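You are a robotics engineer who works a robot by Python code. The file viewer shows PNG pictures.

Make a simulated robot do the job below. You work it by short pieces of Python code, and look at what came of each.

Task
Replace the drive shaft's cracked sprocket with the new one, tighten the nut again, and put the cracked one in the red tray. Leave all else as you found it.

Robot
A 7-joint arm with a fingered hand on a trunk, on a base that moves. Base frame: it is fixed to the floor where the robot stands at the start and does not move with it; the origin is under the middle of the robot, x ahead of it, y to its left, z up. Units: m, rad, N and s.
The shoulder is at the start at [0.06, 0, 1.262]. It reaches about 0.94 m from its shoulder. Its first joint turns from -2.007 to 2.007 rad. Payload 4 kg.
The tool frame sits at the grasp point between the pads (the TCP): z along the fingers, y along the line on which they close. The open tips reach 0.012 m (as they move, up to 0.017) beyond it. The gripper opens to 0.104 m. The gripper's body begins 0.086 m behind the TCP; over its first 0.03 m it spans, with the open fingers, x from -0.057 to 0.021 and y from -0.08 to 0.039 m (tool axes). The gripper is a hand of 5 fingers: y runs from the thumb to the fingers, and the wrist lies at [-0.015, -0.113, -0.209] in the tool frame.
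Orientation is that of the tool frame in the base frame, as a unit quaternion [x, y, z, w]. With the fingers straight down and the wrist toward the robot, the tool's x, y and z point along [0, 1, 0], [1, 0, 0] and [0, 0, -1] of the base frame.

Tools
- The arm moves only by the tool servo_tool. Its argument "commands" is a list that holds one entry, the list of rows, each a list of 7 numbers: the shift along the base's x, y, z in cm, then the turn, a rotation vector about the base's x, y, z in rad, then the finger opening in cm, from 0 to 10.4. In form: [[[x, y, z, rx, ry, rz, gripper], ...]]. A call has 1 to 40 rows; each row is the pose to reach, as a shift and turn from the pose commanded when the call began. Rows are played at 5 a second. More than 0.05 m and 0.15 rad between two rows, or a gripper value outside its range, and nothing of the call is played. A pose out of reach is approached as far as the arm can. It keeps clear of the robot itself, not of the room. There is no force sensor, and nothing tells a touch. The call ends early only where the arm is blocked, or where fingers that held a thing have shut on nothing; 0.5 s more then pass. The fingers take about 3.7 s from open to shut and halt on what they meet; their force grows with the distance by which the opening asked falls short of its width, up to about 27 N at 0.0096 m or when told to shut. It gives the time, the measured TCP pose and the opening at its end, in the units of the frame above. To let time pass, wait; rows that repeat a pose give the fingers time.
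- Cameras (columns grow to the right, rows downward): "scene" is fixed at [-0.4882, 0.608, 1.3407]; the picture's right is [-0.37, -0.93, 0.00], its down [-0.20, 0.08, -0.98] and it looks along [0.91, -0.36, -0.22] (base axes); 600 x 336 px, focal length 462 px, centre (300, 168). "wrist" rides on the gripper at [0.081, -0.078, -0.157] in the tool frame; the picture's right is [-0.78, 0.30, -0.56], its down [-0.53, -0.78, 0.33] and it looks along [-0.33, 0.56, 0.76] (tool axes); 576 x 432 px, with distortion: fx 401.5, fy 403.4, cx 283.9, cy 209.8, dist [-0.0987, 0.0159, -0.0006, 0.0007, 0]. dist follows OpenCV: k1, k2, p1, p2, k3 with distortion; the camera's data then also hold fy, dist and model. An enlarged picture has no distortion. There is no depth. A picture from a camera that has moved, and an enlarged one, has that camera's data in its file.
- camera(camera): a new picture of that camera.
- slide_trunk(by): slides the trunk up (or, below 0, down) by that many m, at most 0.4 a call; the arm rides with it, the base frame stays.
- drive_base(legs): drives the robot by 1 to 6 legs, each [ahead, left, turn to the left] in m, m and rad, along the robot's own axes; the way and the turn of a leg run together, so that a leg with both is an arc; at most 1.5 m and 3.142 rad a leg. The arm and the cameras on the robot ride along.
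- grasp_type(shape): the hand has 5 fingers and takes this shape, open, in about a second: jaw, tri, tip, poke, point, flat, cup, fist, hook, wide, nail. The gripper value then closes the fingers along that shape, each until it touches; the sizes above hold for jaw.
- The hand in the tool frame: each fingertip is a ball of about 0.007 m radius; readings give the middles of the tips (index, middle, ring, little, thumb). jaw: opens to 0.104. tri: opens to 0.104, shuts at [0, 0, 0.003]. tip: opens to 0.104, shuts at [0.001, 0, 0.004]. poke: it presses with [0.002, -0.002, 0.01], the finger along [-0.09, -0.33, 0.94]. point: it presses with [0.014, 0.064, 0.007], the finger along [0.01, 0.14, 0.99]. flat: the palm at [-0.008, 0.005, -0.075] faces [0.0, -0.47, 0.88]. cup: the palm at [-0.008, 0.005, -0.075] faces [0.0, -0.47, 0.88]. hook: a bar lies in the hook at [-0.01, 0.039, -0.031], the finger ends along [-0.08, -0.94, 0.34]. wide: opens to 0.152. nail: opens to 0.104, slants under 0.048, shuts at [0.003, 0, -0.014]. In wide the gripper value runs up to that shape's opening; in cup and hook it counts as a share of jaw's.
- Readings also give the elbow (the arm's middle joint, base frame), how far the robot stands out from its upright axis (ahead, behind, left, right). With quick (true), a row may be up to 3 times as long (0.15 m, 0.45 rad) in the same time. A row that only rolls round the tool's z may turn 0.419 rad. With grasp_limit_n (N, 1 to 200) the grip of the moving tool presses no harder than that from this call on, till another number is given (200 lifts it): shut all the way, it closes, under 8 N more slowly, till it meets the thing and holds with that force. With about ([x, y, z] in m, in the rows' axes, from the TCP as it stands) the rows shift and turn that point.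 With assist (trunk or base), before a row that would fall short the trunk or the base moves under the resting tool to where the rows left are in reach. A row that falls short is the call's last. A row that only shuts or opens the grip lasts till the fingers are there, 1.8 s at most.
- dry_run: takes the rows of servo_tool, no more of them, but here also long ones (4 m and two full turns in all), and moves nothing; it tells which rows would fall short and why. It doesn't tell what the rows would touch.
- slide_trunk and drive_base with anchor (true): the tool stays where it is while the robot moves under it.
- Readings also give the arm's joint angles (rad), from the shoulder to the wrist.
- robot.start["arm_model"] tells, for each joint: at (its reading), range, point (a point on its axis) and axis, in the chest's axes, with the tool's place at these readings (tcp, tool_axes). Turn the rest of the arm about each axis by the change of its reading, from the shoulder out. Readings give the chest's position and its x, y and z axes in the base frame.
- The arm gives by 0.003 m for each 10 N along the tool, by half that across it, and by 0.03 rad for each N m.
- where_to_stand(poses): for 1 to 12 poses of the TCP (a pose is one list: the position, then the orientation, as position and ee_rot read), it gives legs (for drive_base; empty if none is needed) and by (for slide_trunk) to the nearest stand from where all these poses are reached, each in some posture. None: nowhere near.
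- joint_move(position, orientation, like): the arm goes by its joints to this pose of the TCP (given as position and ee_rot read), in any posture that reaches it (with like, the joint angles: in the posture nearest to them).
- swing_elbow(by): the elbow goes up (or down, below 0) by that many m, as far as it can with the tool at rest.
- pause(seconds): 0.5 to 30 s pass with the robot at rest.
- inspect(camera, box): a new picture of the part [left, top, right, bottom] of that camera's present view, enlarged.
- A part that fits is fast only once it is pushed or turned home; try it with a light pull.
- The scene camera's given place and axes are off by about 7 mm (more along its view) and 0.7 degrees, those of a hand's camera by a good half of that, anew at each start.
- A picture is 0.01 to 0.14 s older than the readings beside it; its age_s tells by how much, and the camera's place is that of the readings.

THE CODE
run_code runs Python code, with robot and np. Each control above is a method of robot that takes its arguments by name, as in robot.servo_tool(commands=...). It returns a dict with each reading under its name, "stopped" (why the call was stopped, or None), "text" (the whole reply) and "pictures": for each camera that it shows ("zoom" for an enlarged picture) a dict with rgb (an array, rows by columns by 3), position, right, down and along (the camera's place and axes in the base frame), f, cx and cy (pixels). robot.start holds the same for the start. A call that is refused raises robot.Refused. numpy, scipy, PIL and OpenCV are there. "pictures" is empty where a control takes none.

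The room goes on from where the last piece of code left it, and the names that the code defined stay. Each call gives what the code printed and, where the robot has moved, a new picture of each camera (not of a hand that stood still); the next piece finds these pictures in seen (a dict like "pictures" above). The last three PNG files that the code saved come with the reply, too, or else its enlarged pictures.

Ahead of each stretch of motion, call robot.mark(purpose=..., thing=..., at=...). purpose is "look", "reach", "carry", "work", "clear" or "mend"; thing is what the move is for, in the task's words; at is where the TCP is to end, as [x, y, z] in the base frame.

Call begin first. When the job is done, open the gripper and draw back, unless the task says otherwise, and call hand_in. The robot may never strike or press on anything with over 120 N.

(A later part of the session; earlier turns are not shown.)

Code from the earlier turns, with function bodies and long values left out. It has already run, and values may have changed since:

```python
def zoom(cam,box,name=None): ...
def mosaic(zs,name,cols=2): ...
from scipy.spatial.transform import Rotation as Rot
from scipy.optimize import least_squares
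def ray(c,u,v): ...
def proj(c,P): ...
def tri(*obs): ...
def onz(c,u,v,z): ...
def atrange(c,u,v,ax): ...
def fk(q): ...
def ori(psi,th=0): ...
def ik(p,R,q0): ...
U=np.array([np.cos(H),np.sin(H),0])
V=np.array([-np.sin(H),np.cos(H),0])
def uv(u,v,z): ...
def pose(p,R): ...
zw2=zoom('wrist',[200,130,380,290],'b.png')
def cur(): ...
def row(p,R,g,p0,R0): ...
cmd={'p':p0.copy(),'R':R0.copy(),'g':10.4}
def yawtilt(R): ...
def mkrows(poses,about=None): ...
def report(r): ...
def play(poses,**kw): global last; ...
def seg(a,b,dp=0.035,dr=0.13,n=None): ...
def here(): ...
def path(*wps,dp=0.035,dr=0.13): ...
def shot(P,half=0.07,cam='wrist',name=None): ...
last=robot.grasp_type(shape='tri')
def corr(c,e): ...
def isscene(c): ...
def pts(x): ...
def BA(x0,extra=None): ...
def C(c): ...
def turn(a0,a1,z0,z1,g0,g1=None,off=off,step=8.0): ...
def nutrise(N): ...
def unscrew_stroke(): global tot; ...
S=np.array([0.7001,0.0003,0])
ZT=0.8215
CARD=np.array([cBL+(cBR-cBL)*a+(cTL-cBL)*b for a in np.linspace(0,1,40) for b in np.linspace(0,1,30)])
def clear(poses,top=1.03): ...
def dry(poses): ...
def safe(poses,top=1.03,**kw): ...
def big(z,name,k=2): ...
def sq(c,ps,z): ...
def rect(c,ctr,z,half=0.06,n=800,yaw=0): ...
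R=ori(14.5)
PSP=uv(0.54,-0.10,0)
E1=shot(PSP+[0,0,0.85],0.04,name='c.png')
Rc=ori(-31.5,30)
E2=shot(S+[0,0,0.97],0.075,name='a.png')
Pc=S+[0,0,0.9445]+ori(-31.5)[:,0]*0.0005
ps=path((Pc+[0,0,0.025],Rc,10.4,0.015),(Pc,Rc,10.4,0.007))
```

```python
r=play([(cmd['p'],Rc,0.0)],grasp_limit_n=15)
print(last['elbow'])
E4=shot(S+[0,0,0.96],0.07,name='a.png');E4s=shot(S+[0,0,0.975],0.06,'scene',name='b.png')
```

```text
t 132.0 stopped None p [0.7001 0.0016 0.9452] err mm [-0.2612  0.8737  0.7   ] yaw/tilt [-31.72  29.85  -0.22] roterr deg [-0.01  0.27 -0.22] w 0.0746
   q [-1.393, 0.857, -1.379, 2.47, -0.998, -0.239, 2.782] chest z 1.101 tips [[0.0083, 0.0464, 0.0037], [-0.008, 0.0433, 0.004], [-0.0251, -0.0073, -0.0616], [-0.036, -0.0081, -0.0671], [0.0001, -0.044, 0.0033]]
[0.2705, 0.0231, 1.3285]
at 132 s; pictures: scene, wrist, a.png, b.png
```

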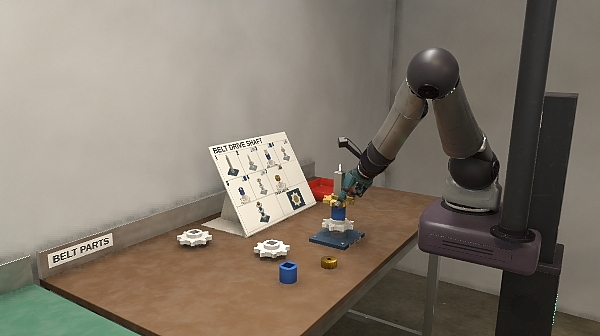

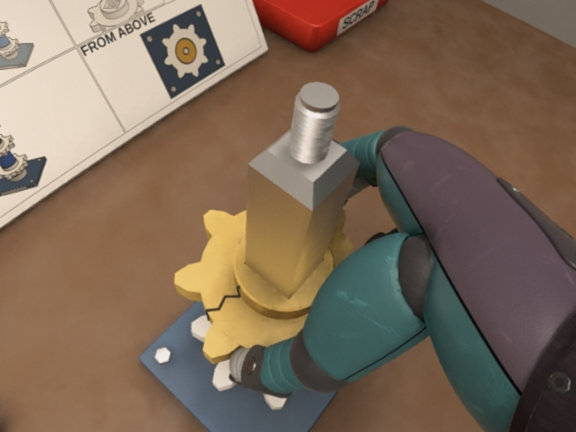

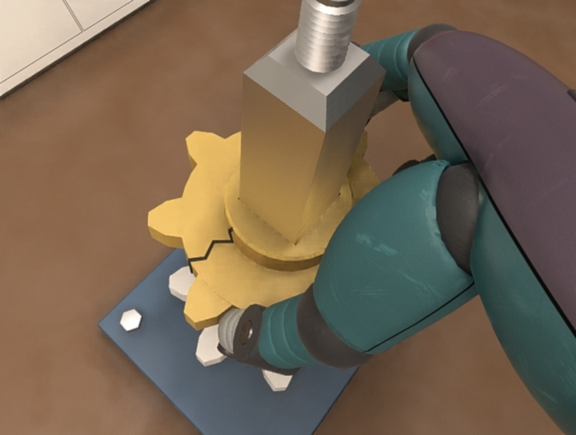

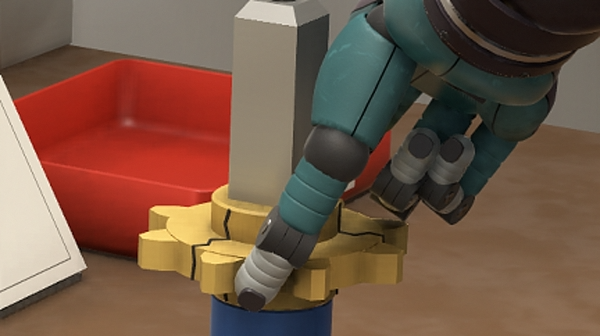

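```python
PTR=uv(0.838,-0.815,0)
robot.mark(purpose='carry',thing='cracked sprocket',at=list(map(float,PTR+[0,0,0.846])))
ps=path((Pc+[0,0,0.012],Rc,0,0.006),(Pc+[0,0,0.11],Rc,0,0.01),(Pc+[0,0,0.15],Rc,0,0.015))
print(dry(ps))
if 'every' in dry(ps): r=play(ps)
E5=shot(cmd['p'],0.07,name='a.png');E5s=shot(S+[0,0,1.085],0.06,'scene',name='b.png')
E5t=shot(PTR+[0,0,0.84],0.12,name='c.png')
```

```text
every row is in reach
t 137.8 stopped None p [0.6995 0.0013 1.0957] err mm [-0.8612  0.5737  1.2   ] yaw/tilt [-31.72  29.85  -0.22] roterr deg [-0.01  0.27 -0.22] w 0.0734
   q [-1.684, 0.927, -2.061, 2.3, 0.939, 0.658, 0.562] chest z 1.102 tips [[0.0084, 0.0474, 0.0036], [-0.0092, 0.0424, 0.0036], [-0.0244, -0.0032, -0.0651], [-0.0367, -0.0064, -0.0702], [0.0001, -0.044, 0.0033]]
at 138 s; pictures: scene, wrist, a.png, b.png, c.png
```

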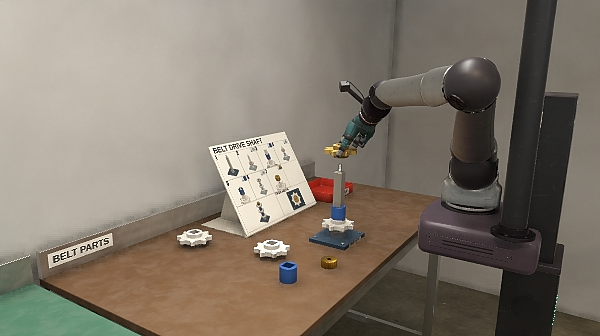

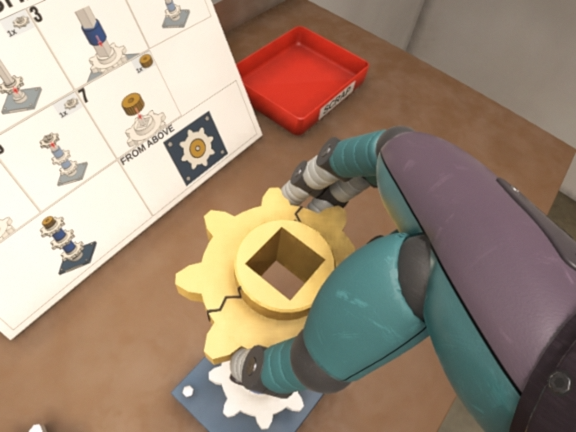

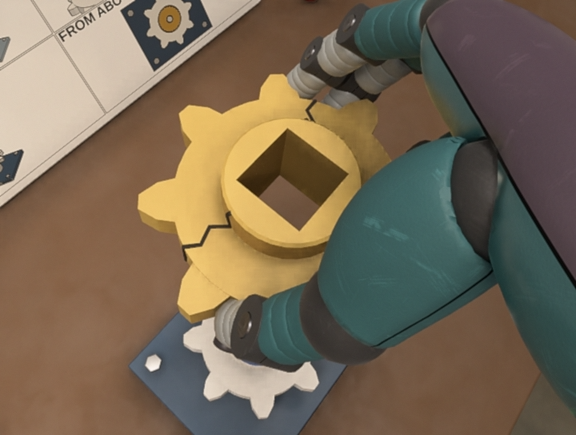

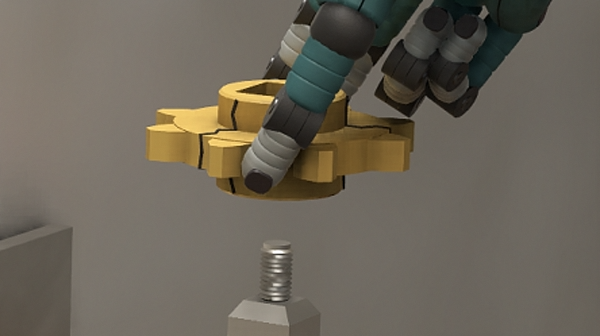

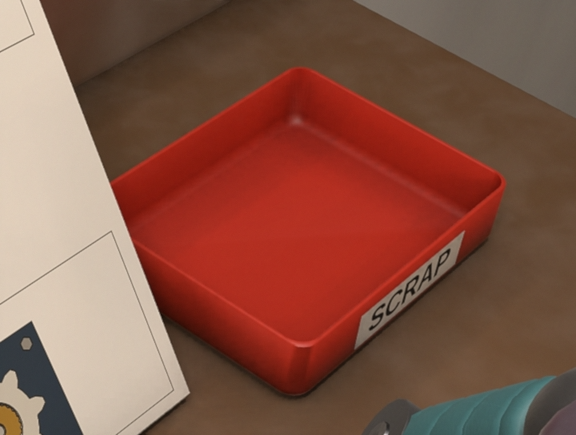

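```python
print(last['elbow'])
last=robot.swing_elbow(by=0.15);report(last);print(last['elbow'])
for a,b in [((301,343),(129,235)),((504,184),(380,395))]:
    P,e=tri((C(E5t),*a),(C(zw2),*b));print(P,P@U,P@V,e)
for c,p in [(E5t,(300,68)),(zw2,(215,51))]:
    P=onz(C(c),*p,0.862);print(P,P@U,P@V)
HANDP=[((-0.045,0.012,-0.04),0.011),((-0.028,0.015,-0.037),0.011),((-0.048,0.025,-0.07),0.012),((-0.04,-0.008,-0.048),0.01),((0.009,0.054,0.004),0.009),((-0.009,0.054,0.004),0.009),((0,-0.054,0.003),0.009),((0.009,0.058,-0.02),0.01),((-0.009,0.058,-0.02),0.01),((0,-0.052,-0.02),0.011)]
def trayclear(u,v,psi,th=30):
    R=ori(psi,th);p=uv(u,v,0.846);m=9
    for c,rad in HANDP:
        P=p+R@np.array(c);d=min(P@U-0.757,0.905-P@U,-0.722-P@V,P@V+0.908)
        m=min(m,np.hypot(d,max(P[2]-0.862,0))*(1 if d>0 or P[2]>0.862 else -1)-rad)
    m=min(m,min(u-0.757,0.905-u,-0.722-v,v+0.908)-0.05)
    return round(float(m),3),clear([(p,R,0),(p+[0,0,0.06],R,0)],0.96)
for psi in (-31.5,-15,0,13,25,36):
    print(psi,[trayclear(u,v,psi) for u,v in [(0.832,-0.81),(0.84,-0.81),(0.832,-0.80)]])
```

```text
[0.1978, -0.009, 1.3121]
t 138.7 stopped None p [0.6999 0.0005 1.0966] err mm [-0.4612 -0.2263  2.1   ] yaw/tilt [-31.69  29.9   -0.32] roterr deg [ 0.08  0.32 -0.19] w 0.0734
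   q [-1.775, 0.799, -2.056, 2.3, 0.735, 0.552, 0.73] chest z 1.1018 tips [[0.0084, 0.0474, 0.0036], [-0.0092, 0.0424, 0.0036], [-0.0244, -0.0032, -0.0651], [-0.0367, -0.0064, -0.0702], [0.0001, -0.044, 0.0033]]
[0.2018, -0.0464, 1.3451]
[ 1.0357 -0.1368  0.8606] 0.7549472391478225 -0.7221146192623868 [0.00279912631288257, 0.0027991263128823683]
[ 1.154  -0.2944  0.8557] 0.7573773978170502 -0.9191837151283361 [0.00013007658420559803, 0.00013007658420551997]
[ 1.2713 -0.2005  0.862 ] 0.9075152400325882 -0.9126040393432944
[ 1.1541 -0.0474  0.862 ] 0.9033166659296543 -0.7198293989836436
-31.5 [(0.009, (0.27, 0.085)), (0.015, (0.272, 0.079)), (0.009, (0.26, 0.081))]
-15 [(0.015, (0.309, 0.107)), (0.015, (0.312, 0.101)), (0.015, (0.3, 0.103))]
0 [(0.015, (0.326, 0.127)), (0.007, (0.33, 0.121)), (0.015, (0.318, 0.122))]
13 [(0.011, (0.338, 0.142)), (0.003, (0.342, 0.137)), (0.011, (0.33, 0.137))]
25 [(0.008, (0.353, 0.149)), (0.0, (0.356, 0.149)), (0.008, (0.344, 0.139))]
36 [(0.005, (0.367, 0.146)), (-0.003, (0.371, 0.147)), (0.005, (0.359, 0.136))]
at 139 s; pictures: scene, wrist
```

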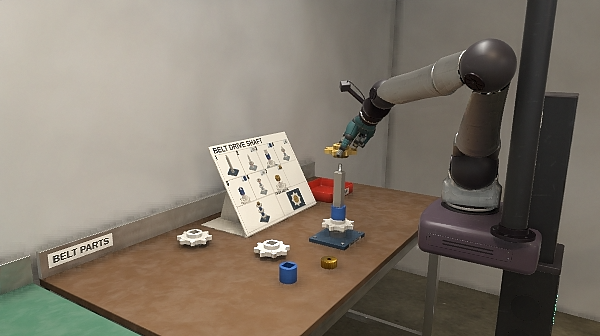

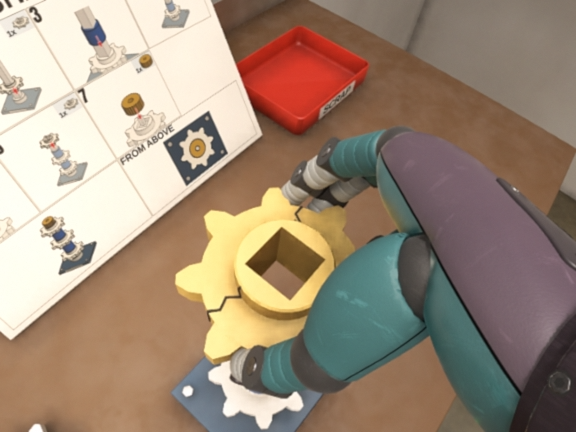

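```python
PTR=uv(0.836,-0.812,0);Rt=ori(-18,30)
robot.mark(purpose='carry',thing='cracked sprocket',at=list(map(float,PTR+[0,0,0.846])))
r=safe(path((uv(0.64,-0.53,1.095),ori(-27,30),0),(uv(0.76,-0.72,1.03),ori(-21,30),0)),top=0.93)
e=np.array(last['elbow']);print(e,e@U,e@V)
```

```text
11 every row is in reach (0.085, 0.175)
t 141.7 stopped None p [ 1.0383 -0.1356  1.0292] err mm [-0.2259 -3.4489 -0.8   ] yaw/tilt [-20.84  30.02  -0.28] roterr deg [0.12 0.25 0.16] w 0.0734
   q [0.183, 0.709, -0.66, 1.506, 1.311, 0.508, -0.391] chest z 1.1014 tips [[0.0084, 0.0474, 0.0036], [-0.0092, 0.0424, 0.0036], [-0.0244, -0.0032, -0.0651], [-0.0367, -0.0064, -0.0702], [0.0001, -0.044, 0.0033]]
[ 0.5953 -0.1135  1.3685] 0.41334973054434376 -0.4431775493624631
at 142 s; pictures: scene, wrist
```

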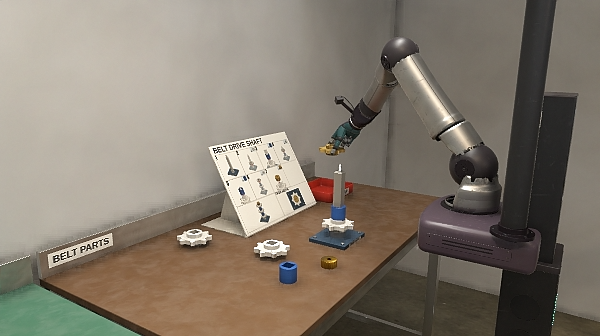

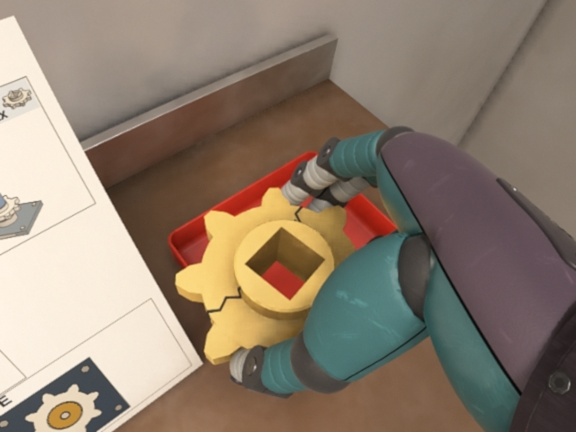

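```python
w=seen['wrist']
for p in [(169,237),(311,153)]:
    P=onz(C(w),*p,0.86);print(P@U,P@V)
r=safe(path((uv(0.82,-0.795,0.95),Rt,0),(PTR+[0,0,0.90],Rt,0,0.028),(PTR+[0,0,0.853],Rt,0,0.014)),top=0.93)
F1=shot(cmd['p'],0.09,name='a.png');F1s=zoom('scene',[300,165,365,202],'b.png')
```

```text
0.9070278530916924 -0.7228276019460576
0.9067689472659577 -0.9117977203078234
10 every row is in reach (0.278, 0.104)
t 144.9 stopped None p [ 1.1535 -0.159   0.8533] err mm [-0.6906  2.5054  0.3   ] yaw/tilt [-18.    29.7   -0.06] roterr deg [-0.27  0.15  0.  ] w 0.0735
   q [0.468, 1.265, -0.476, 0.942, 1.461, 0.485, -0.501] chest z 1.1015 tips [[0.009, 0.0472, 0.0033], [-0.0092, 0.0424, 0.0036], [-0.0244, -0.0032, -0.0651], [-0.0367, -0.0064, -0.0702], [0.0001, -0.044, 0.0033]]
at 145 s; pictures: scene, wrist, a.png, b.png
```

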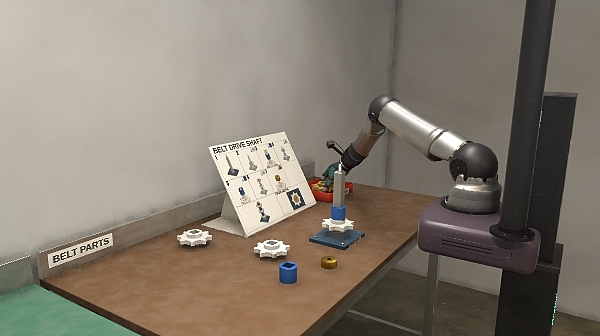

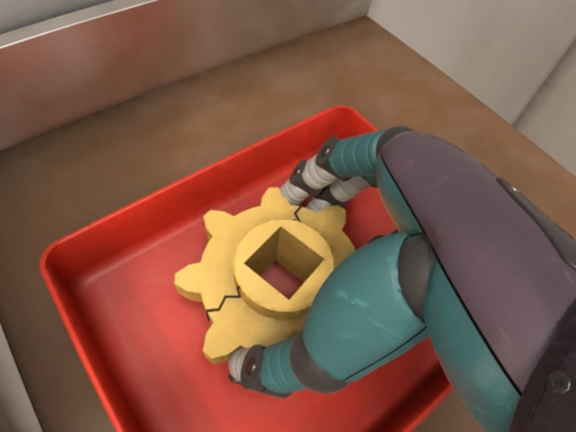

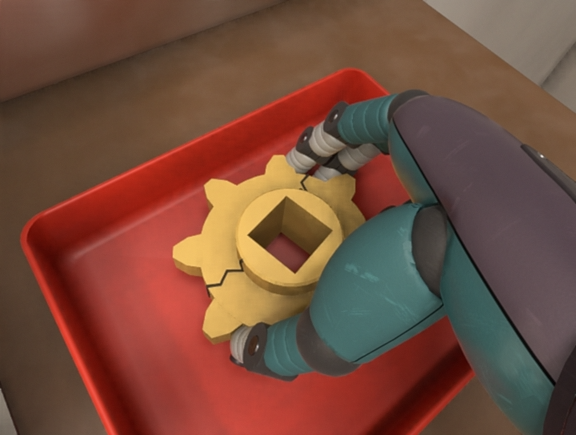

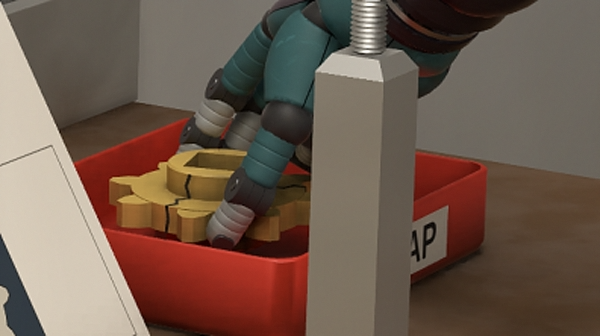

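```python
r=play(path((PTR+[0,0,0.8432],Rt,0,0.0035)))
robot.mark(purpose='clear',thing='cracked sprocket',at=list(map(float,PTR+[0,0,0.92])))
r=play([(cmd['p'],Rt,10.4)]+seg((cmd['p'],Rt,10.4),(PTR+[0,0,0.92],Rt,10.4),0.02))
F2=shot(PTR+[0,0,0.84],0.12,name='a.png')
zn1=zoom('scene',[173,225,217,251]);big(zn1,'b.png')
zn2=zoom('scene',[165,135,275,255],'c.png')
```

```text
t 145.9 stopped None p [ 1.1546 -0.1615  0.8419] err mm [ 0.4094  0.0054 -1.3   ] yaw/tilt [-18.    29.7   -0.06] roterr deg [-0.27  0.15  0.  ] w 0.0735
   q [0.476, 1.283, -0.463, 0.935, 1.471, 0.475, -0.522] chest z 1.1015 tips [[0.009, 0.0472, 0.0033], [-0.0092, 0.0424, 0.0036], [-0.0244, -0.0032, -0.0651], [-0.0367, -0.0064, -0.0702], [0.0001, -0.044, 0.0033]]
t 148.4 stopped None p [ 1.1545 -0.1615  0.9201] err mm [0.3094 0.0054 0.1   ] yaw/tilt [-18.    29.7   -0.06] roterr deg [-0.27  0.15  0.  ] w 0.1016
   q [0.428, 1.161, -0.567, 0.972, 1.374, 0.571, -0.367] chest z 1.1015 tips [[0.0083, 0.0587, 0.003], [-0.0077, 0.0589, 0.004], [-0.0246, -0.0067, -0.0556], [-0.0374, -0.0079, -0.0622], [-0.0002, -0.0604, 0.0018]]
at 148 s; pictures: scene, wrist, a.png, b.png, c.png
```

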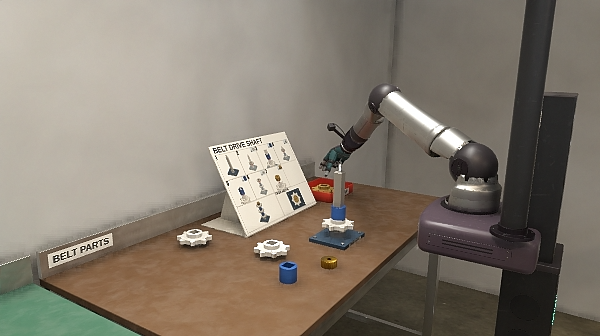

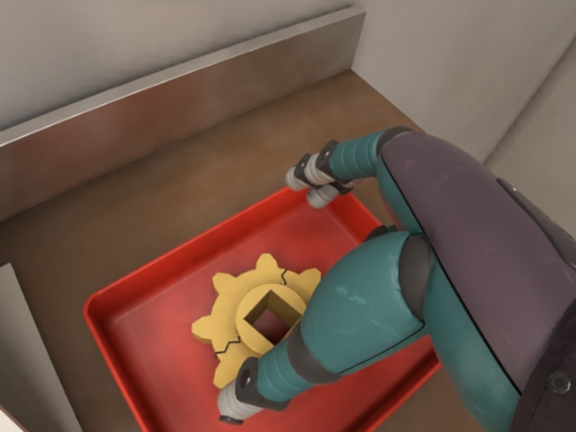

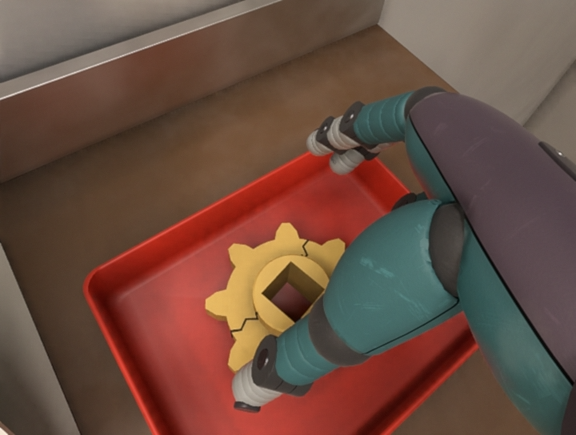

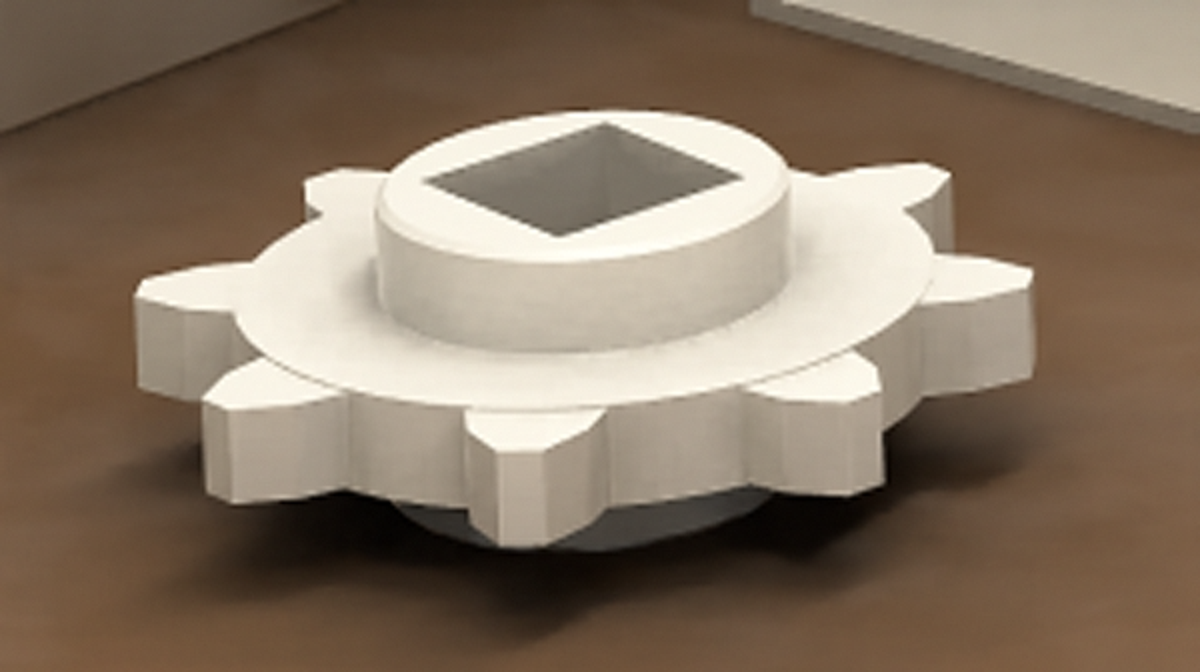

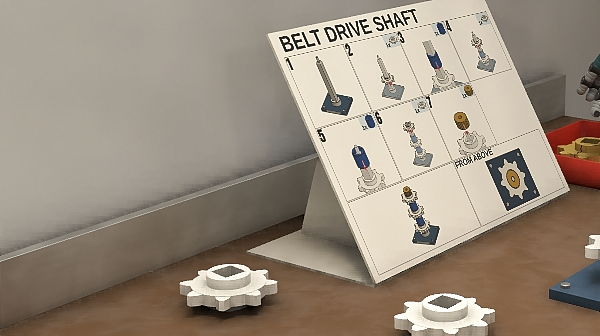

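```python
PN_=sq(zn1,[(210,91.5),(304,61),(371,88),(278,119)],ZT+0.036)
PNEW=PN_.mean(0)*[1,1,0];print(PNEW@U,PNEW@V)
for p in [(260,225),(108,202),(433,199),(516,137),(69,143)]:
    P=onz(C(zn1),*p,ZT+0.0245)-PNEW;print(np.hypot(*P[:2]).round(4),(np.degrees(np.arctan2(P[1],P[0]))%45).round(1))
Rn=ori(2,30)
ps=path((uv(0.77,-0.72,1.03),ori(-15,30),10.4),(uv(0.735,-0.58,1.09),ori(-11,30),10.4),(uv(0.73,-0.42,1.10),ori(-7,30),10.4),(uv(0.76,-0.24,1.05),ori(-2,30),10.4),(PNEW-0.05*U+[0,0,0.96],Rn,10.4),(PNEW+[0,0,0.905],Rn,10.4,0.025),dp=0.042)
def fingercard(ps):
    return min(np.linalg.norm(CARD-(p+R@np.array(c)),axis=1).min()-rad for p,R,g in ps for c,rad in HANDP)
print(fingercard(ps),clear([(PNEW+[0,0,0.84],Rn,0)]),fingercard([(PNEW+[0,0,0.84],Rn,0)]),dry(ps+[(PNEW+[0,0,0.84],Rn,10.4)]))
robot.mark(purpose='reach',thing='new sprocket',at=list(map(float,PNEW+[0,0,0.841])))
if fingercard(ps)>0.02: r=safe(ps,top=0.93)
G1=shot(PNEW+[0,0,0.85],0.06,name='a.png');G1s=shot(PNEW+[0,0,0.9],0.1,'scene',name='b.png')
```

```text
centre [0.8051 0.4136 0.8575] sides [0.0263 0.025  0.026  0.025 ] ang [28.7726 26.93   28.8865 27.5532]
0.8940237371739853 -0.14172782773459866
0.0521 28.1
0.051 30.0
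0.0524 25.9
0.05 26.3
0.0494 29.5
0.034019782947332974 (0.2, 0.031) 0.048547842080725115 every row is in reach
24 every row is in reach (0.116, 0.023)
t 154.2 stopped None p [0.8051 0.4112 0.9041] err mm [-0.0469 -2.4468 -0.9   ] yaw/tilt [ 2.12 29.67 -0.11] roterr deg [-0.34  0.1   0.12] w 0.1016
   q [-0.787, 1.196, -0.819, 1.141, 0.88, 0.326, 0.721] chest z 1.1018 tips [[0.0083, 0.0587, 0.003], [-0.0077, 0.0589, 0.004], [-0.0246, -0.0067, -0.0556], [-0.0374, -0.0079, -0.0622], [-0.0002, -0.0604, 0.0018]]
at 154 s; pictures: scene, wrist, a.png, b.png
```

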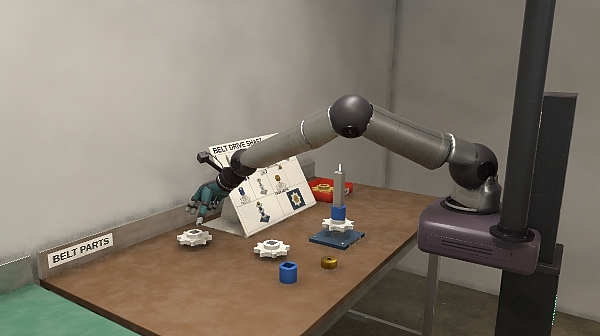

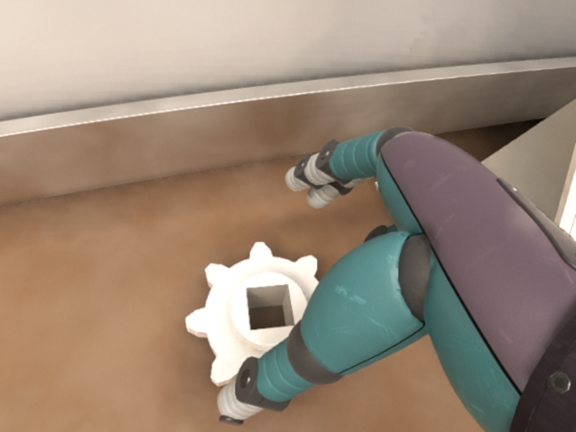

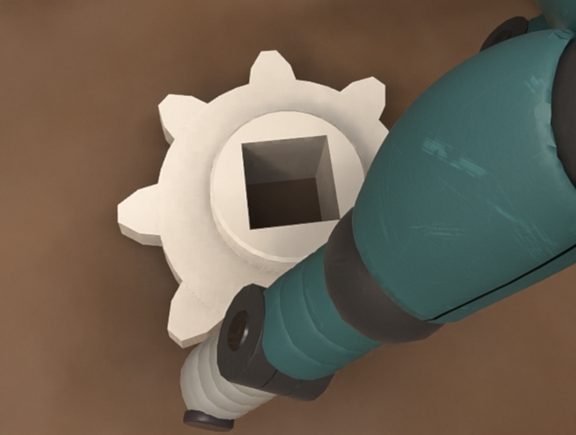

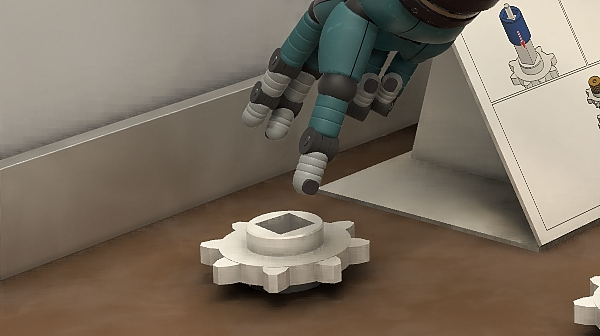

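```python
print(last['elbow'])
PN_=sq(G1,[(242,143),(326.5,135),(340,219),(249.5,229)],ZT+0.036)
PNEW=PN_.mean(0)*[1,1,0]
for p in [(268,50.5),(380,80),(163,99),(118,213),(175,341)]:
    P=onz(C(G1),*p,ZT+0.0245)-PNEW;print(np.hypot(*P[:2]).round(4),(np.degrees(np.arctan2(P[1],P[0]))%45).round(1))
P=sq(E5,[(287,128),(348.5,174),(302,231),(235,180)],1.0957+0.0158)
p,R_=E5['tcp'];print('cracked in hand',ori(-31.7).T@(P.mean(0)-p))
```

```text
[0.435, 0.1078, 1.2296]
centre [0.8074 0.4143 0.8575] sides [0.0254 0.0256 0.0257 0.0256] ang [27.6096 27.7389 27.5207 27.0671]
0.0494 28.0
0.0498 27.3
0.0497 28.1
0.0497 28.1
0.051 29.3
centre [ 0.7005 -0.0004  1.1115] sides [0.0264 0.0257 0.0271 0.0265] ang [36.6101 37.861  38.386  36.473 ]
cracked in hand [-0.0009  0.0018 -0.0158]
at 154 s; pictures: none, as the robot has not moved
```

```python
ZT=0.8203
PNEW=sq(G1,[(242,143),(326.5,135),(340,219),(249.5,229)],ZT+0.036).mean(0)*[1,1,0]
Rn=ori(4.7,30);Pg=PNEW+ori(4.7)[:,0]*0.0012+[0,0,0.8408]
r=play(path((Pg+[0,0,0.03],Rn,10.4,0.018),(Pg,Rn,10.4,0.008)))
G2=shot(PNEW+[0,0,0.845],0.07,name='a.png');G2s=shot(PNEW+[0,0,0.86],0.055,'scene',name='b.png')
e=np.array(last['position'])-Pg
if not r['stopped'] and np.abs(e).max()<0.003:
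    r=play([(cmd['p'],Rn,0.0)],grasp_limit_n=15)
    G3=shot(PNEW+[0,0,0.845],0.07,name='c.png');G3s=shot(PNEW+[0,0,0.86],0.055,'scene');mosaic([G2s,G3s],'b.png')
```

```text
centre [0.8078 0.4143 0.8563] sides [0.0255 0.0257 0.0258 0.0257] ang [27.6096 27.7389 27.5207 27.0671]
t 156.0 stopped None p [0.8075 0.4152 0.8417] err mm [-0.2431 -0.3272  0.9   ] yaw/tilt [ 4.54 29.77 -0.05] roterr deg [-0.24  0.03 -0.16] w 0.1016
   q [-0.702, 1.274, -0.668, 1.096, 0.899, 0.201, 0.62] chest z 1.1018 tips [[0.0083, 0.0587, 0.003], [-0.0077, 0.0589, 0.004], [-0.0246, -0.0067, -0.0556], [-0.0374, -0.0079, -0.0622], [-0.0002, -0.0604, 0.0018]]
t 157.8 stopped None p [0.8075 0.4154 0.8417] err mm [-0.2431 -0.1272  0.9   ] yaw/tilt [ 4.6  29.86  0.05] roterr deg [-0.13 -0.06 -0.1 ] w 0.0745
   q [-0.702, 1.274, -0.668, 1.096, 0.901, 0.199, 0.62] chest z 1.1018 tips [[0.0081, 0.0459, 0.0038], [-0.0077, 0.0426, 0.0037], [-0.0251, -0.0065, -0.061], [-0.0358, -0.0084, -0.0669], [-0.0001, -0.0444, 0.0033]]
at 158 s; pictures: scene, wrist, a.png, c.png, b.png
```

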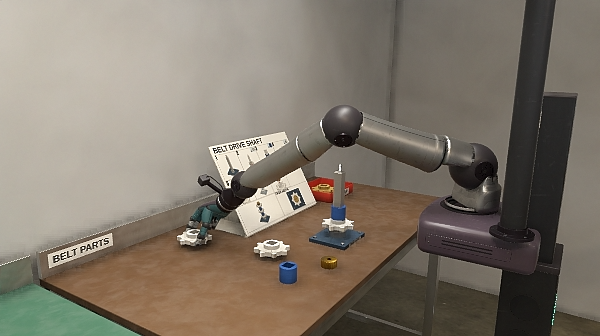

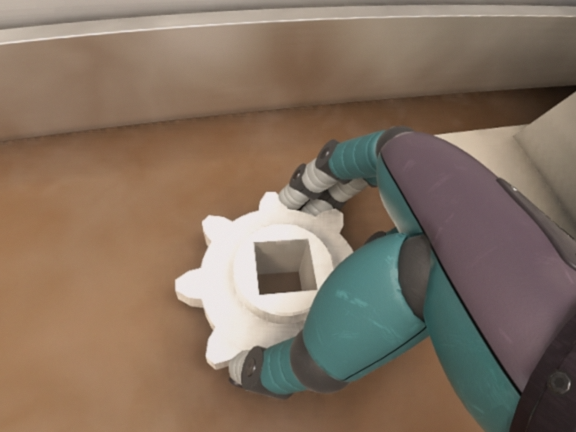

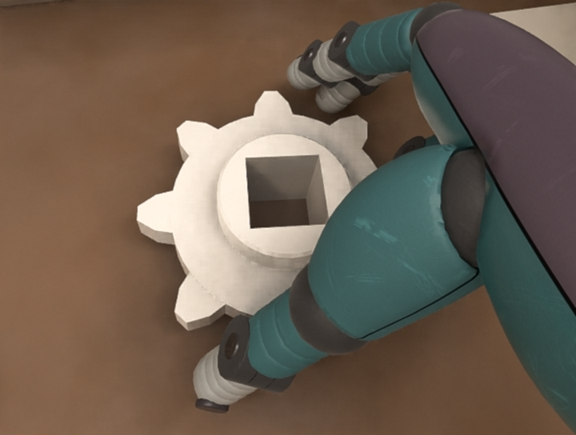

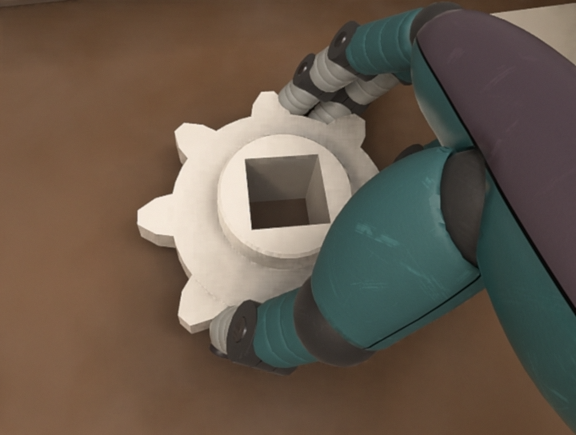

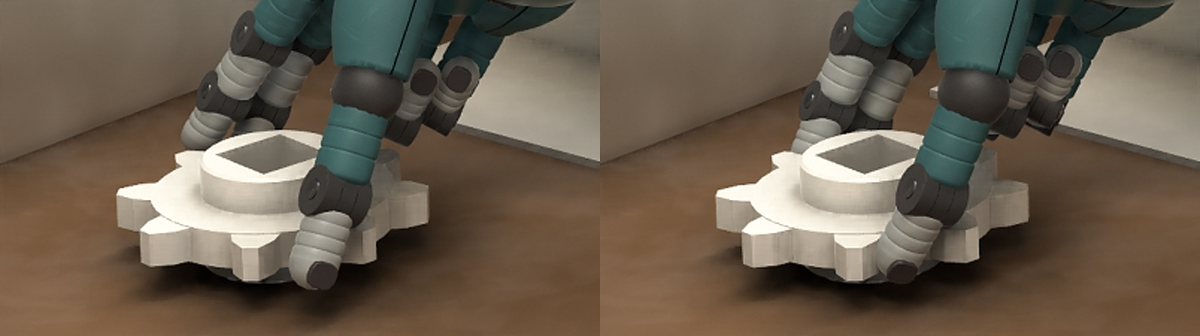

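```python
P=sq(G3,[(244.5,157.5),(317,154),(331,223.5),(250,229)],ZT+0.036)
Ri=ori(101,30)
ps=path((Pg+[0,0,0.02],Rn,0,0.01),(Pg-0.02*U+[0,0,0.08],Rn,0,0.03),(uv(0.76,-0.20,1.03),ori(20,30),0),(uv(0.65,-0.31,1.10),ori(60,30),0),(S+[0,0,1.10],ori(95,30),0),(S+[0,0,1.088],Ri,0))
print(fingercard(ps),dry(ps+seg(ps[-1],(S+[0,0,0.945],Ri,0),0.03)))
robot.mark(purpose='carry',thing='new sprocket',at=[0.70,0.0,0.946])
r=safe(ps,top=0.93)
print(last['elbow'])
H1=shot(cmd['p'],0.06,name='a.png');H1s=shot(S+[0,0,1.065],0.05,'scene',name='b.png')
```

```text
centre [0.8075 0.4152 0.8563] sides [0.0254 0.026  0.0263 0.026 ] ang [28.1344 30.0959 28.1868 28.0936]
0.03229394903739723 every row is in reach
23 every row is in reach (0.072, 0.022)
t 163.6 stopped None p [0.6997 0.0006 1.0877] err mm [-0.4  0.3 -0.3] yaw/tilt [100.89  29.83  -0.31] roterr deg [-0.27 -0.22 -0.11] w 0.0754
   q [0.394, 0.443, 0.031, 1.585, 0.67, 1.569, -1.466] chest z 1.1019 tips [[0.0098, 0.0455, 0.0042], [-0.0077, 0.0426, 0.0037], [-0.0248, -0.004, -0.0652], [-0.0371, -0.0053, -0.0701], [-0.0007, -0.0453, 0.0036]]
[0.5348, -0.1784, 1.419]
at 164 s; pictures: scene, wrist, a.png, b.png
```

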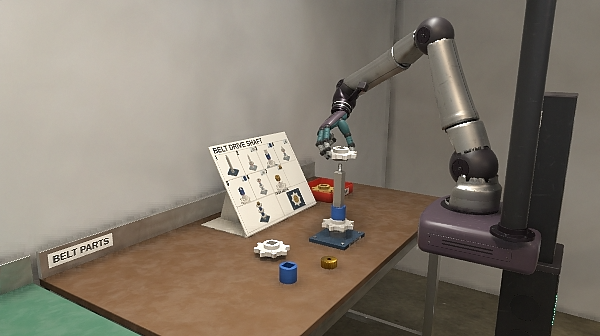

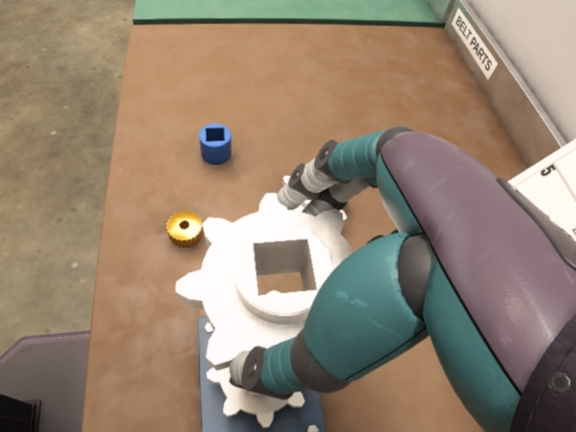

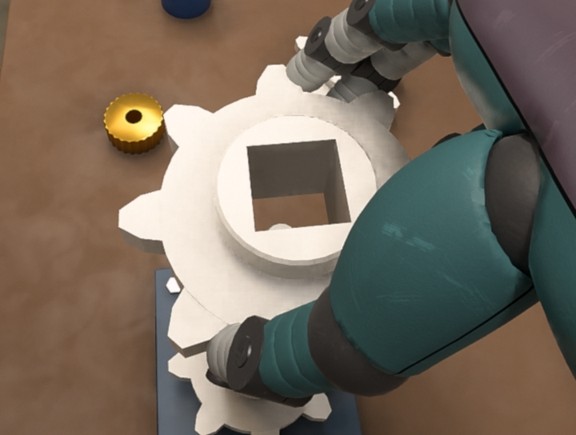

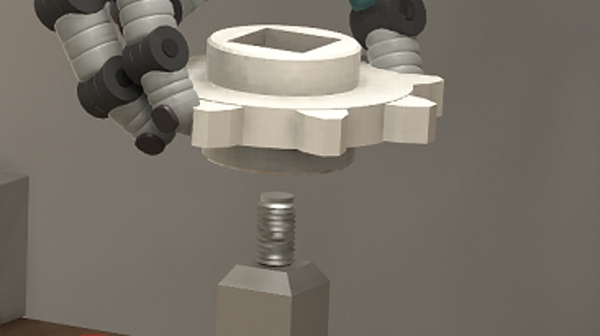

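```python
BW=0.0258/2
def model(kind):
    h=0.036 if kind=='sp' else 0.040
    M=[(i*BW,j*BW,z) for z in (h,0) for i,j in [(1,1),(1,-1),(-1,-1),(-1,1)]]
    if kind=='sp': M+=[(0.05*np.cos(k*np.pi/4),0.05*np.sin(k*np.pi/4),0.0245) for k in range(8)]
    return np.array(M)
def fitpart(kind,obs,p0_,yaw0=36):
    M=model(kind);grp={'t':range(0,4),'b':range(4,8),'z':range(8,16)}
    def W(x): return x[:3]+M@(Rot.from_rotvec([x[3],x[4],0])*Rot.from_rotvec([0,0,x[5]])).as_matrix().T
    x=np.r_[p0_,0,0,np.radians(yaw0)];ids=[]
    for c,g,u,v in obs:
        I=list(grp[g]);d=np.linalg.norm(proj(C(c),W(x)[I])-[u,v],axis=1);ids.append(I[d.argmin()])
    f=lambda x:np.r_[np.concatenate([(proj(C(c),W(x)[i])[0]-[u,v])*(0.5 if g=='z' else 1) for (c,g,u,v),i in zip(obs,ids)]),(x[2]-p0_[2])/0.001]
    s=least_squares(f,x,loss='soft_l1',x_scale=0.01);x=s.x
    print('bottom',x[:3],'rel shaft mm',((x[:3]-S)[:2]*1000).round(2),'tilt deg',np.degrees(x[3:5]).round(2),'yaw',np.degrees(x[5]).round(2),'res',s.fun.round(1))
    return x
ob=[(H1,'t',247.5,146),(H1,'t',335.5,139),(H1,'t',351,222.5),(H1,'t',255,231),(H1,'b',325,193),(H1,'z',273,65),(H1,'z',171,108),(H1,'z',119,215),(H1,'z',176,345)]
x=fitpart('sp',ob,np.array(last['position'])-[0,0,0.0214])
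ob+=[(H1s,'t',228,41),(H1s,'t',266,28),(H1s,'t',340,41),(H1s,'t',304,53)]
x=fitpart('sp',ob,np.array(last['position'])-[0,0,0.0214])
print(proj(C(H1s),S+[0,0,1.054]),proj(C(H1),S+[0,0,1.054]))
```

```text
bottom [0.704  0.0001 1.0668] rel shaft mm [ 3.95 -0.17] tilt deg [ 0.38 -2.27] yaw 35.23 res [-0.4  0.4  0.3  0.1 -0.  -0.5  0.2  0.3 -0.5  0.1  1.8 -0.6 -0.4  0.2  0.6  0.9 -0.4 -2.6  0.5]
bottom [0.7039 0.0002 1.0666] rel shaft mm [ 3.79 -0.13] tilt deg [ 0.84 -2.18] yaw 35.25 res [-1.2  1.  -0.4  0.6 -0.9  0.3 -0.6  1.3 -0.9 -0.2  1.6 -0.8 -0.7  0.3  0.3  1.3 -0.6 -2.1 -6.4 -0.7 -3.  -0.7 -0.8 -0.8 -5.3  0.5  0.3]
[[276.3352 201.6731]] [[277.8716 240.9811]]
at 164 s; pictures: none, as the robot has not moved
```

```python
xg=fitpart('sp',[(G3,'t',244.5,157.5),(G3,'t',317,154),(G3,'t',331,223.5),(G3,'t',250,229),(G3,'b',306,198),(G3,'z',267,91),(G3,'z',179,127),(G3,'z',138,217),(G3,'z',183,321),(G3,'z',359,116)],PNEW+[0,0,ZT],29)
xg=fitpart('sp',[(G2,'t',245.5,157.5),(G2,'t',318.5,155),(G2,'t',249,228),(G2,'b',306,198.5),(G2,'z',271,91),(G2,'z',182,125),(G2,'z',137,213),(G2,'z',180,317),(G2,'z',362,118)],PNEW+[0,0,ZT],28)
H2=shot(cmd['p']+[0.003,0,0.014],0.022);big(H2,'a.png')
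H2s=zoom('scene',[320,144,364,169]);big(H2s,'b.png')
```

```text
bottom [0.8074 0.4147 0.8204] rel shaft mm [107.27 414.36] tilt deg [-0.82 -0.02] yaw 29.11 res [-0.5  1.4  0.5 -0.2 -0.8 -0.9  0.8  0.6 -0.2  0.4  0.3 -0.2  0.  -0.3 -0.5 -0.2  0.1 -0.7  0.6 -0.3  0.1]
bottom [0.8073 0.4147 0.8201] rel shaft mm [107.24 414.44] tilt deg [-0.62  0.12] yaw 27.54 res [-0.6  0.3 -0.1 -0.4  0.6  0.3  0.2  0.6 -0.1 -0.2 -0.2 -0.5  0.1 -0.4 -0.  -0.5  0.3 -0.2 -0.2]
at 164 s; pictures: a.png, b.png
```

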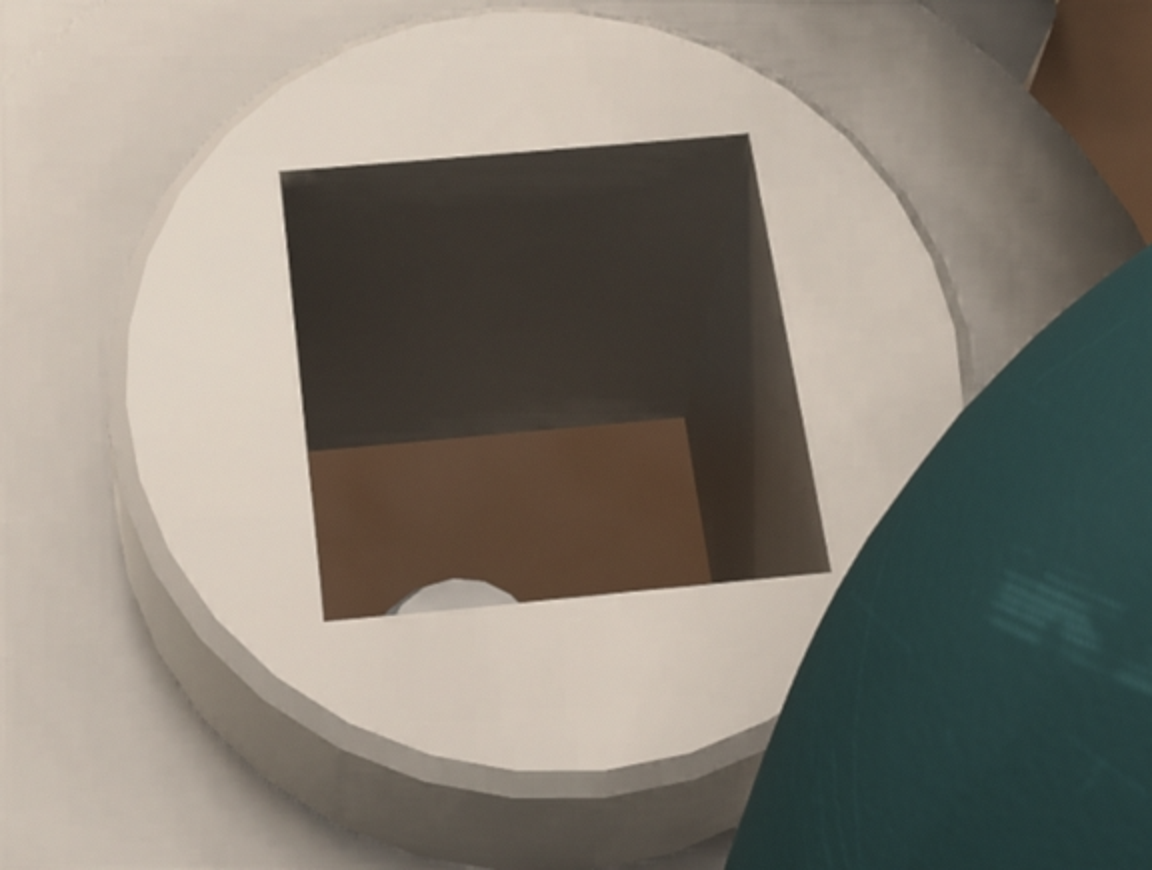

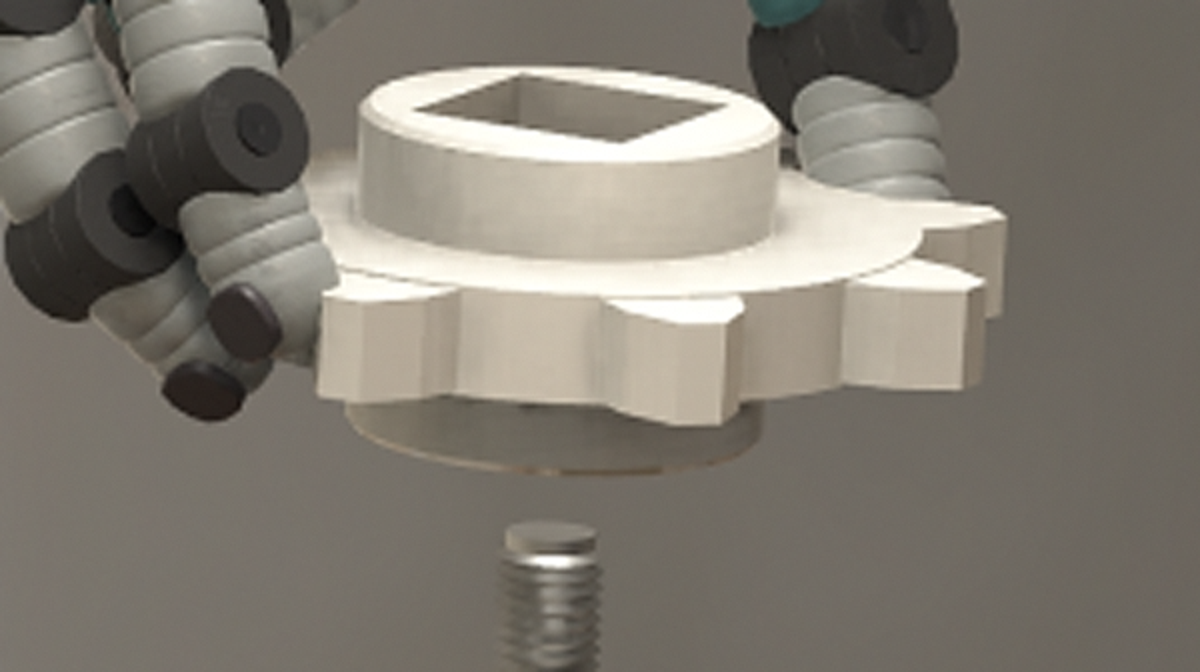

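```python
ob=[(H2,'t',140,86),(H2,'t',374.5,66.5),(H2,'t',415.5,286),(H2,'t',162,311),(H2,'b',342.5,209),(H1,'z',273,65),(H1,'z',171,108),(H1,'z',119,215),
 (H2s,'t',206,55),(H2s,'t',260,36.5),(H2s,'t',365,52.5),(H2s,'t',313,72),(H2s,'z',351,162),(H2s,'z',171,149),(H2s,'z',488,143)]
x=fitpart('sp',ob,np.array(last['position'])-[0,0,0.0214])
def aligned(x,dtilt,dyaw,shift):
    dR=Rot.from_rotvec(np.radians([dtilt[0],dtilt[1],dyaw])).as_matrix()
    p=x[:3]+dR@(cmd['p']-x[:3])+np.array([shift[0],shift[1],0])/1000
    return p,dR@cmd['R'],p[2]-x[2]
pa,Ra,hz=aligned(x,(-0.6,1.6),0.7,(-3.4,0.6));print(pa,hz,yawtilt(Ra))
def at(zb): return np.r_[pa[:2],zb+hz]
r=play(path((at(1.060),Ra,0,0.005),(at(1.038),Ra,0,0.006)))
H3=shot(S+[0,0,1.07],0.022,name='a.png');H3b=shot(cmd['p'],0.06,name='c.png');H3s=zoom('scene',[319,154,363,179],'b.png')
```

```text
bottom [ 0.7039 -0.      1.0667] rel shaft mm [ 3.79 -0.33] tilt deg [ 0.35 -2.17] yaw 35.58 res [-0.7  1.9 -2.2  1.3 -2.1 -0.6 -0.   0.1 -0.1  0.3  1.1 -0.5 -1.   0.6  0.2  1.5 -6.8 -0.6 -4.8 -0.7 -5.2  0.3 -8.1 -0.2 -2.1 -2.  -2.5 -2.4 -2.1 -1.5  0.4]
[0.6973 0.0011 1.0881] 0.021405067294859137 (np.float64(101.70407578219638), np.float64(31.686390301721012), np.float64(-0.2733411133974975))
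t 165.3 stopped None p [0.6978 0.0003 1.0592] err mm [ 0.5087 -0.781  -0.2051] yaw/tilt [101.71  31.78  -0.49] roterr deg [-0.23  0.05  0.01] w 0.0742
   q [0.391, 0.499, 0.037, 1.606, 0.663, 1.538, -1.496] chest z 1.1019 tips [[0.0098, 0.0455, 0.0042], [-0.0077, 0.0426, 0.0037], [-0.0248, -0.004, -0.0652], [-0.0371, -0.0053, -0.0701], [-0.0005, -0.0452, 0.0031]]
at 165 s; pictures: scene, wrist, a.png, c.png, b.png
```

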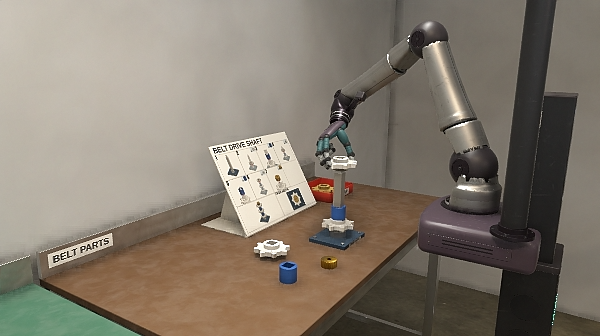

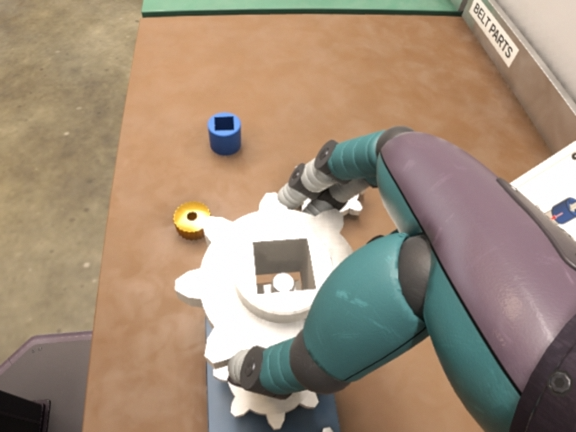

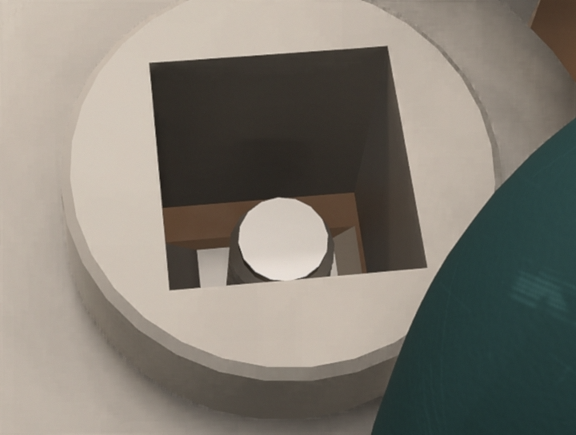

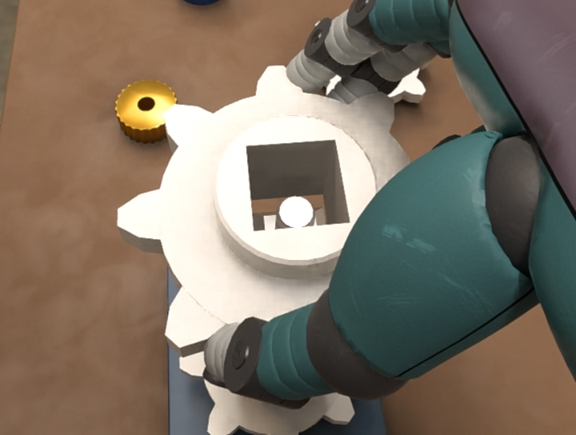

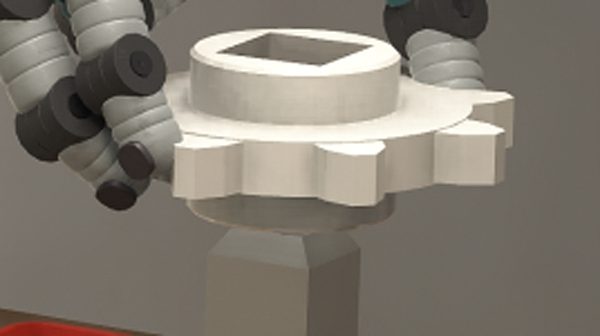

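```python
x=fitpart('sp',[(H3,'t',149.5,63),(H3,'t',387.5,45.5),(H3,'t',427,267.5),(H3,'t',169.5,290.5),(H3,'b',354,193),(H3b,'z',273,65.5),(H3b,'z',170,108),(H3b,'z',117.5,215),(H3b,'z',172,342)],np.array(last['position'])-[0,0,0.0214])
st=onz(C(H3),283,239,1.054);print(st,(x[:2]-st[:2])*1000)
a,b=onz(C(H3),166,242,1.027),onz(C(H3),355,226,1.027);print(np.degrees(np.arctan2(*(b-a)[[1,0]])))
if np.linalg.norm(x[:2]-st[:2])<0.0018:
    pa=pa+[0.0,0.0007,0]
    r=play(path((at(1.020),Ra,0,0.003),(at(1.000),Ra,0,0.005)))
    H4=shot(cmd['p'],0.06,name='a.png');H4s=shot(S+[0,0,1.02],0.06,'scene',name='b.png')
```

```text
bottom [ 0.7003 -0.0001  1.039 ] rel shaft mm [ 0.19 -0.45] tilt deg [-0.74 -0.22] yaw 35.89 res [-0.2  0.2 -0.3  0.6  0.  -0.1  0.3 -0.3  0.1 -0.1  1.4 -0.7 -0.8 -0.2 -0.3  0.5 -0.1 -0.9  1.2]
[0.7009 0.0016 1.054 ] [-0.6013 -1.7097]
35.75507541539214
at 165 s; pictures: none, as the robot has not moved
```

```python
pa=pa+[0.0002,0.001,0]
r=play(path((at(1.020),Ra,0,0.003),(at(1.000),Ra,0,0.005)))
H4=shot(cmd['p'],0.06,name='a.png');H4s=shot(S+[0,0,1.02],0.06,'scene',name='b.png')
```

```text
t 168.1 stopped None p [0.6973 0.0014 1.022 ] err mm [-0.1913 -0.681   0.5949] yaw/tilt [101.68  31.77  -0.38] roterr deg [-0.12  0.06 -0.02] w 0.0752
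   q [0.393, 0.559, 0.042, 1.639, 0.665, 1.461, -1.552] chest z 1.1019 tips [[0.0098, 0.0455, 0.0042], [-0.0093, 0.0424, 0.0044], [-0.0248, -0.004, -0.0652], [-0.0371, -0.0053, -0.0701], [0.0, -0.0455, 0.0029]]
at 168 s; pictures: scene, wrist, a.png, b.png
```

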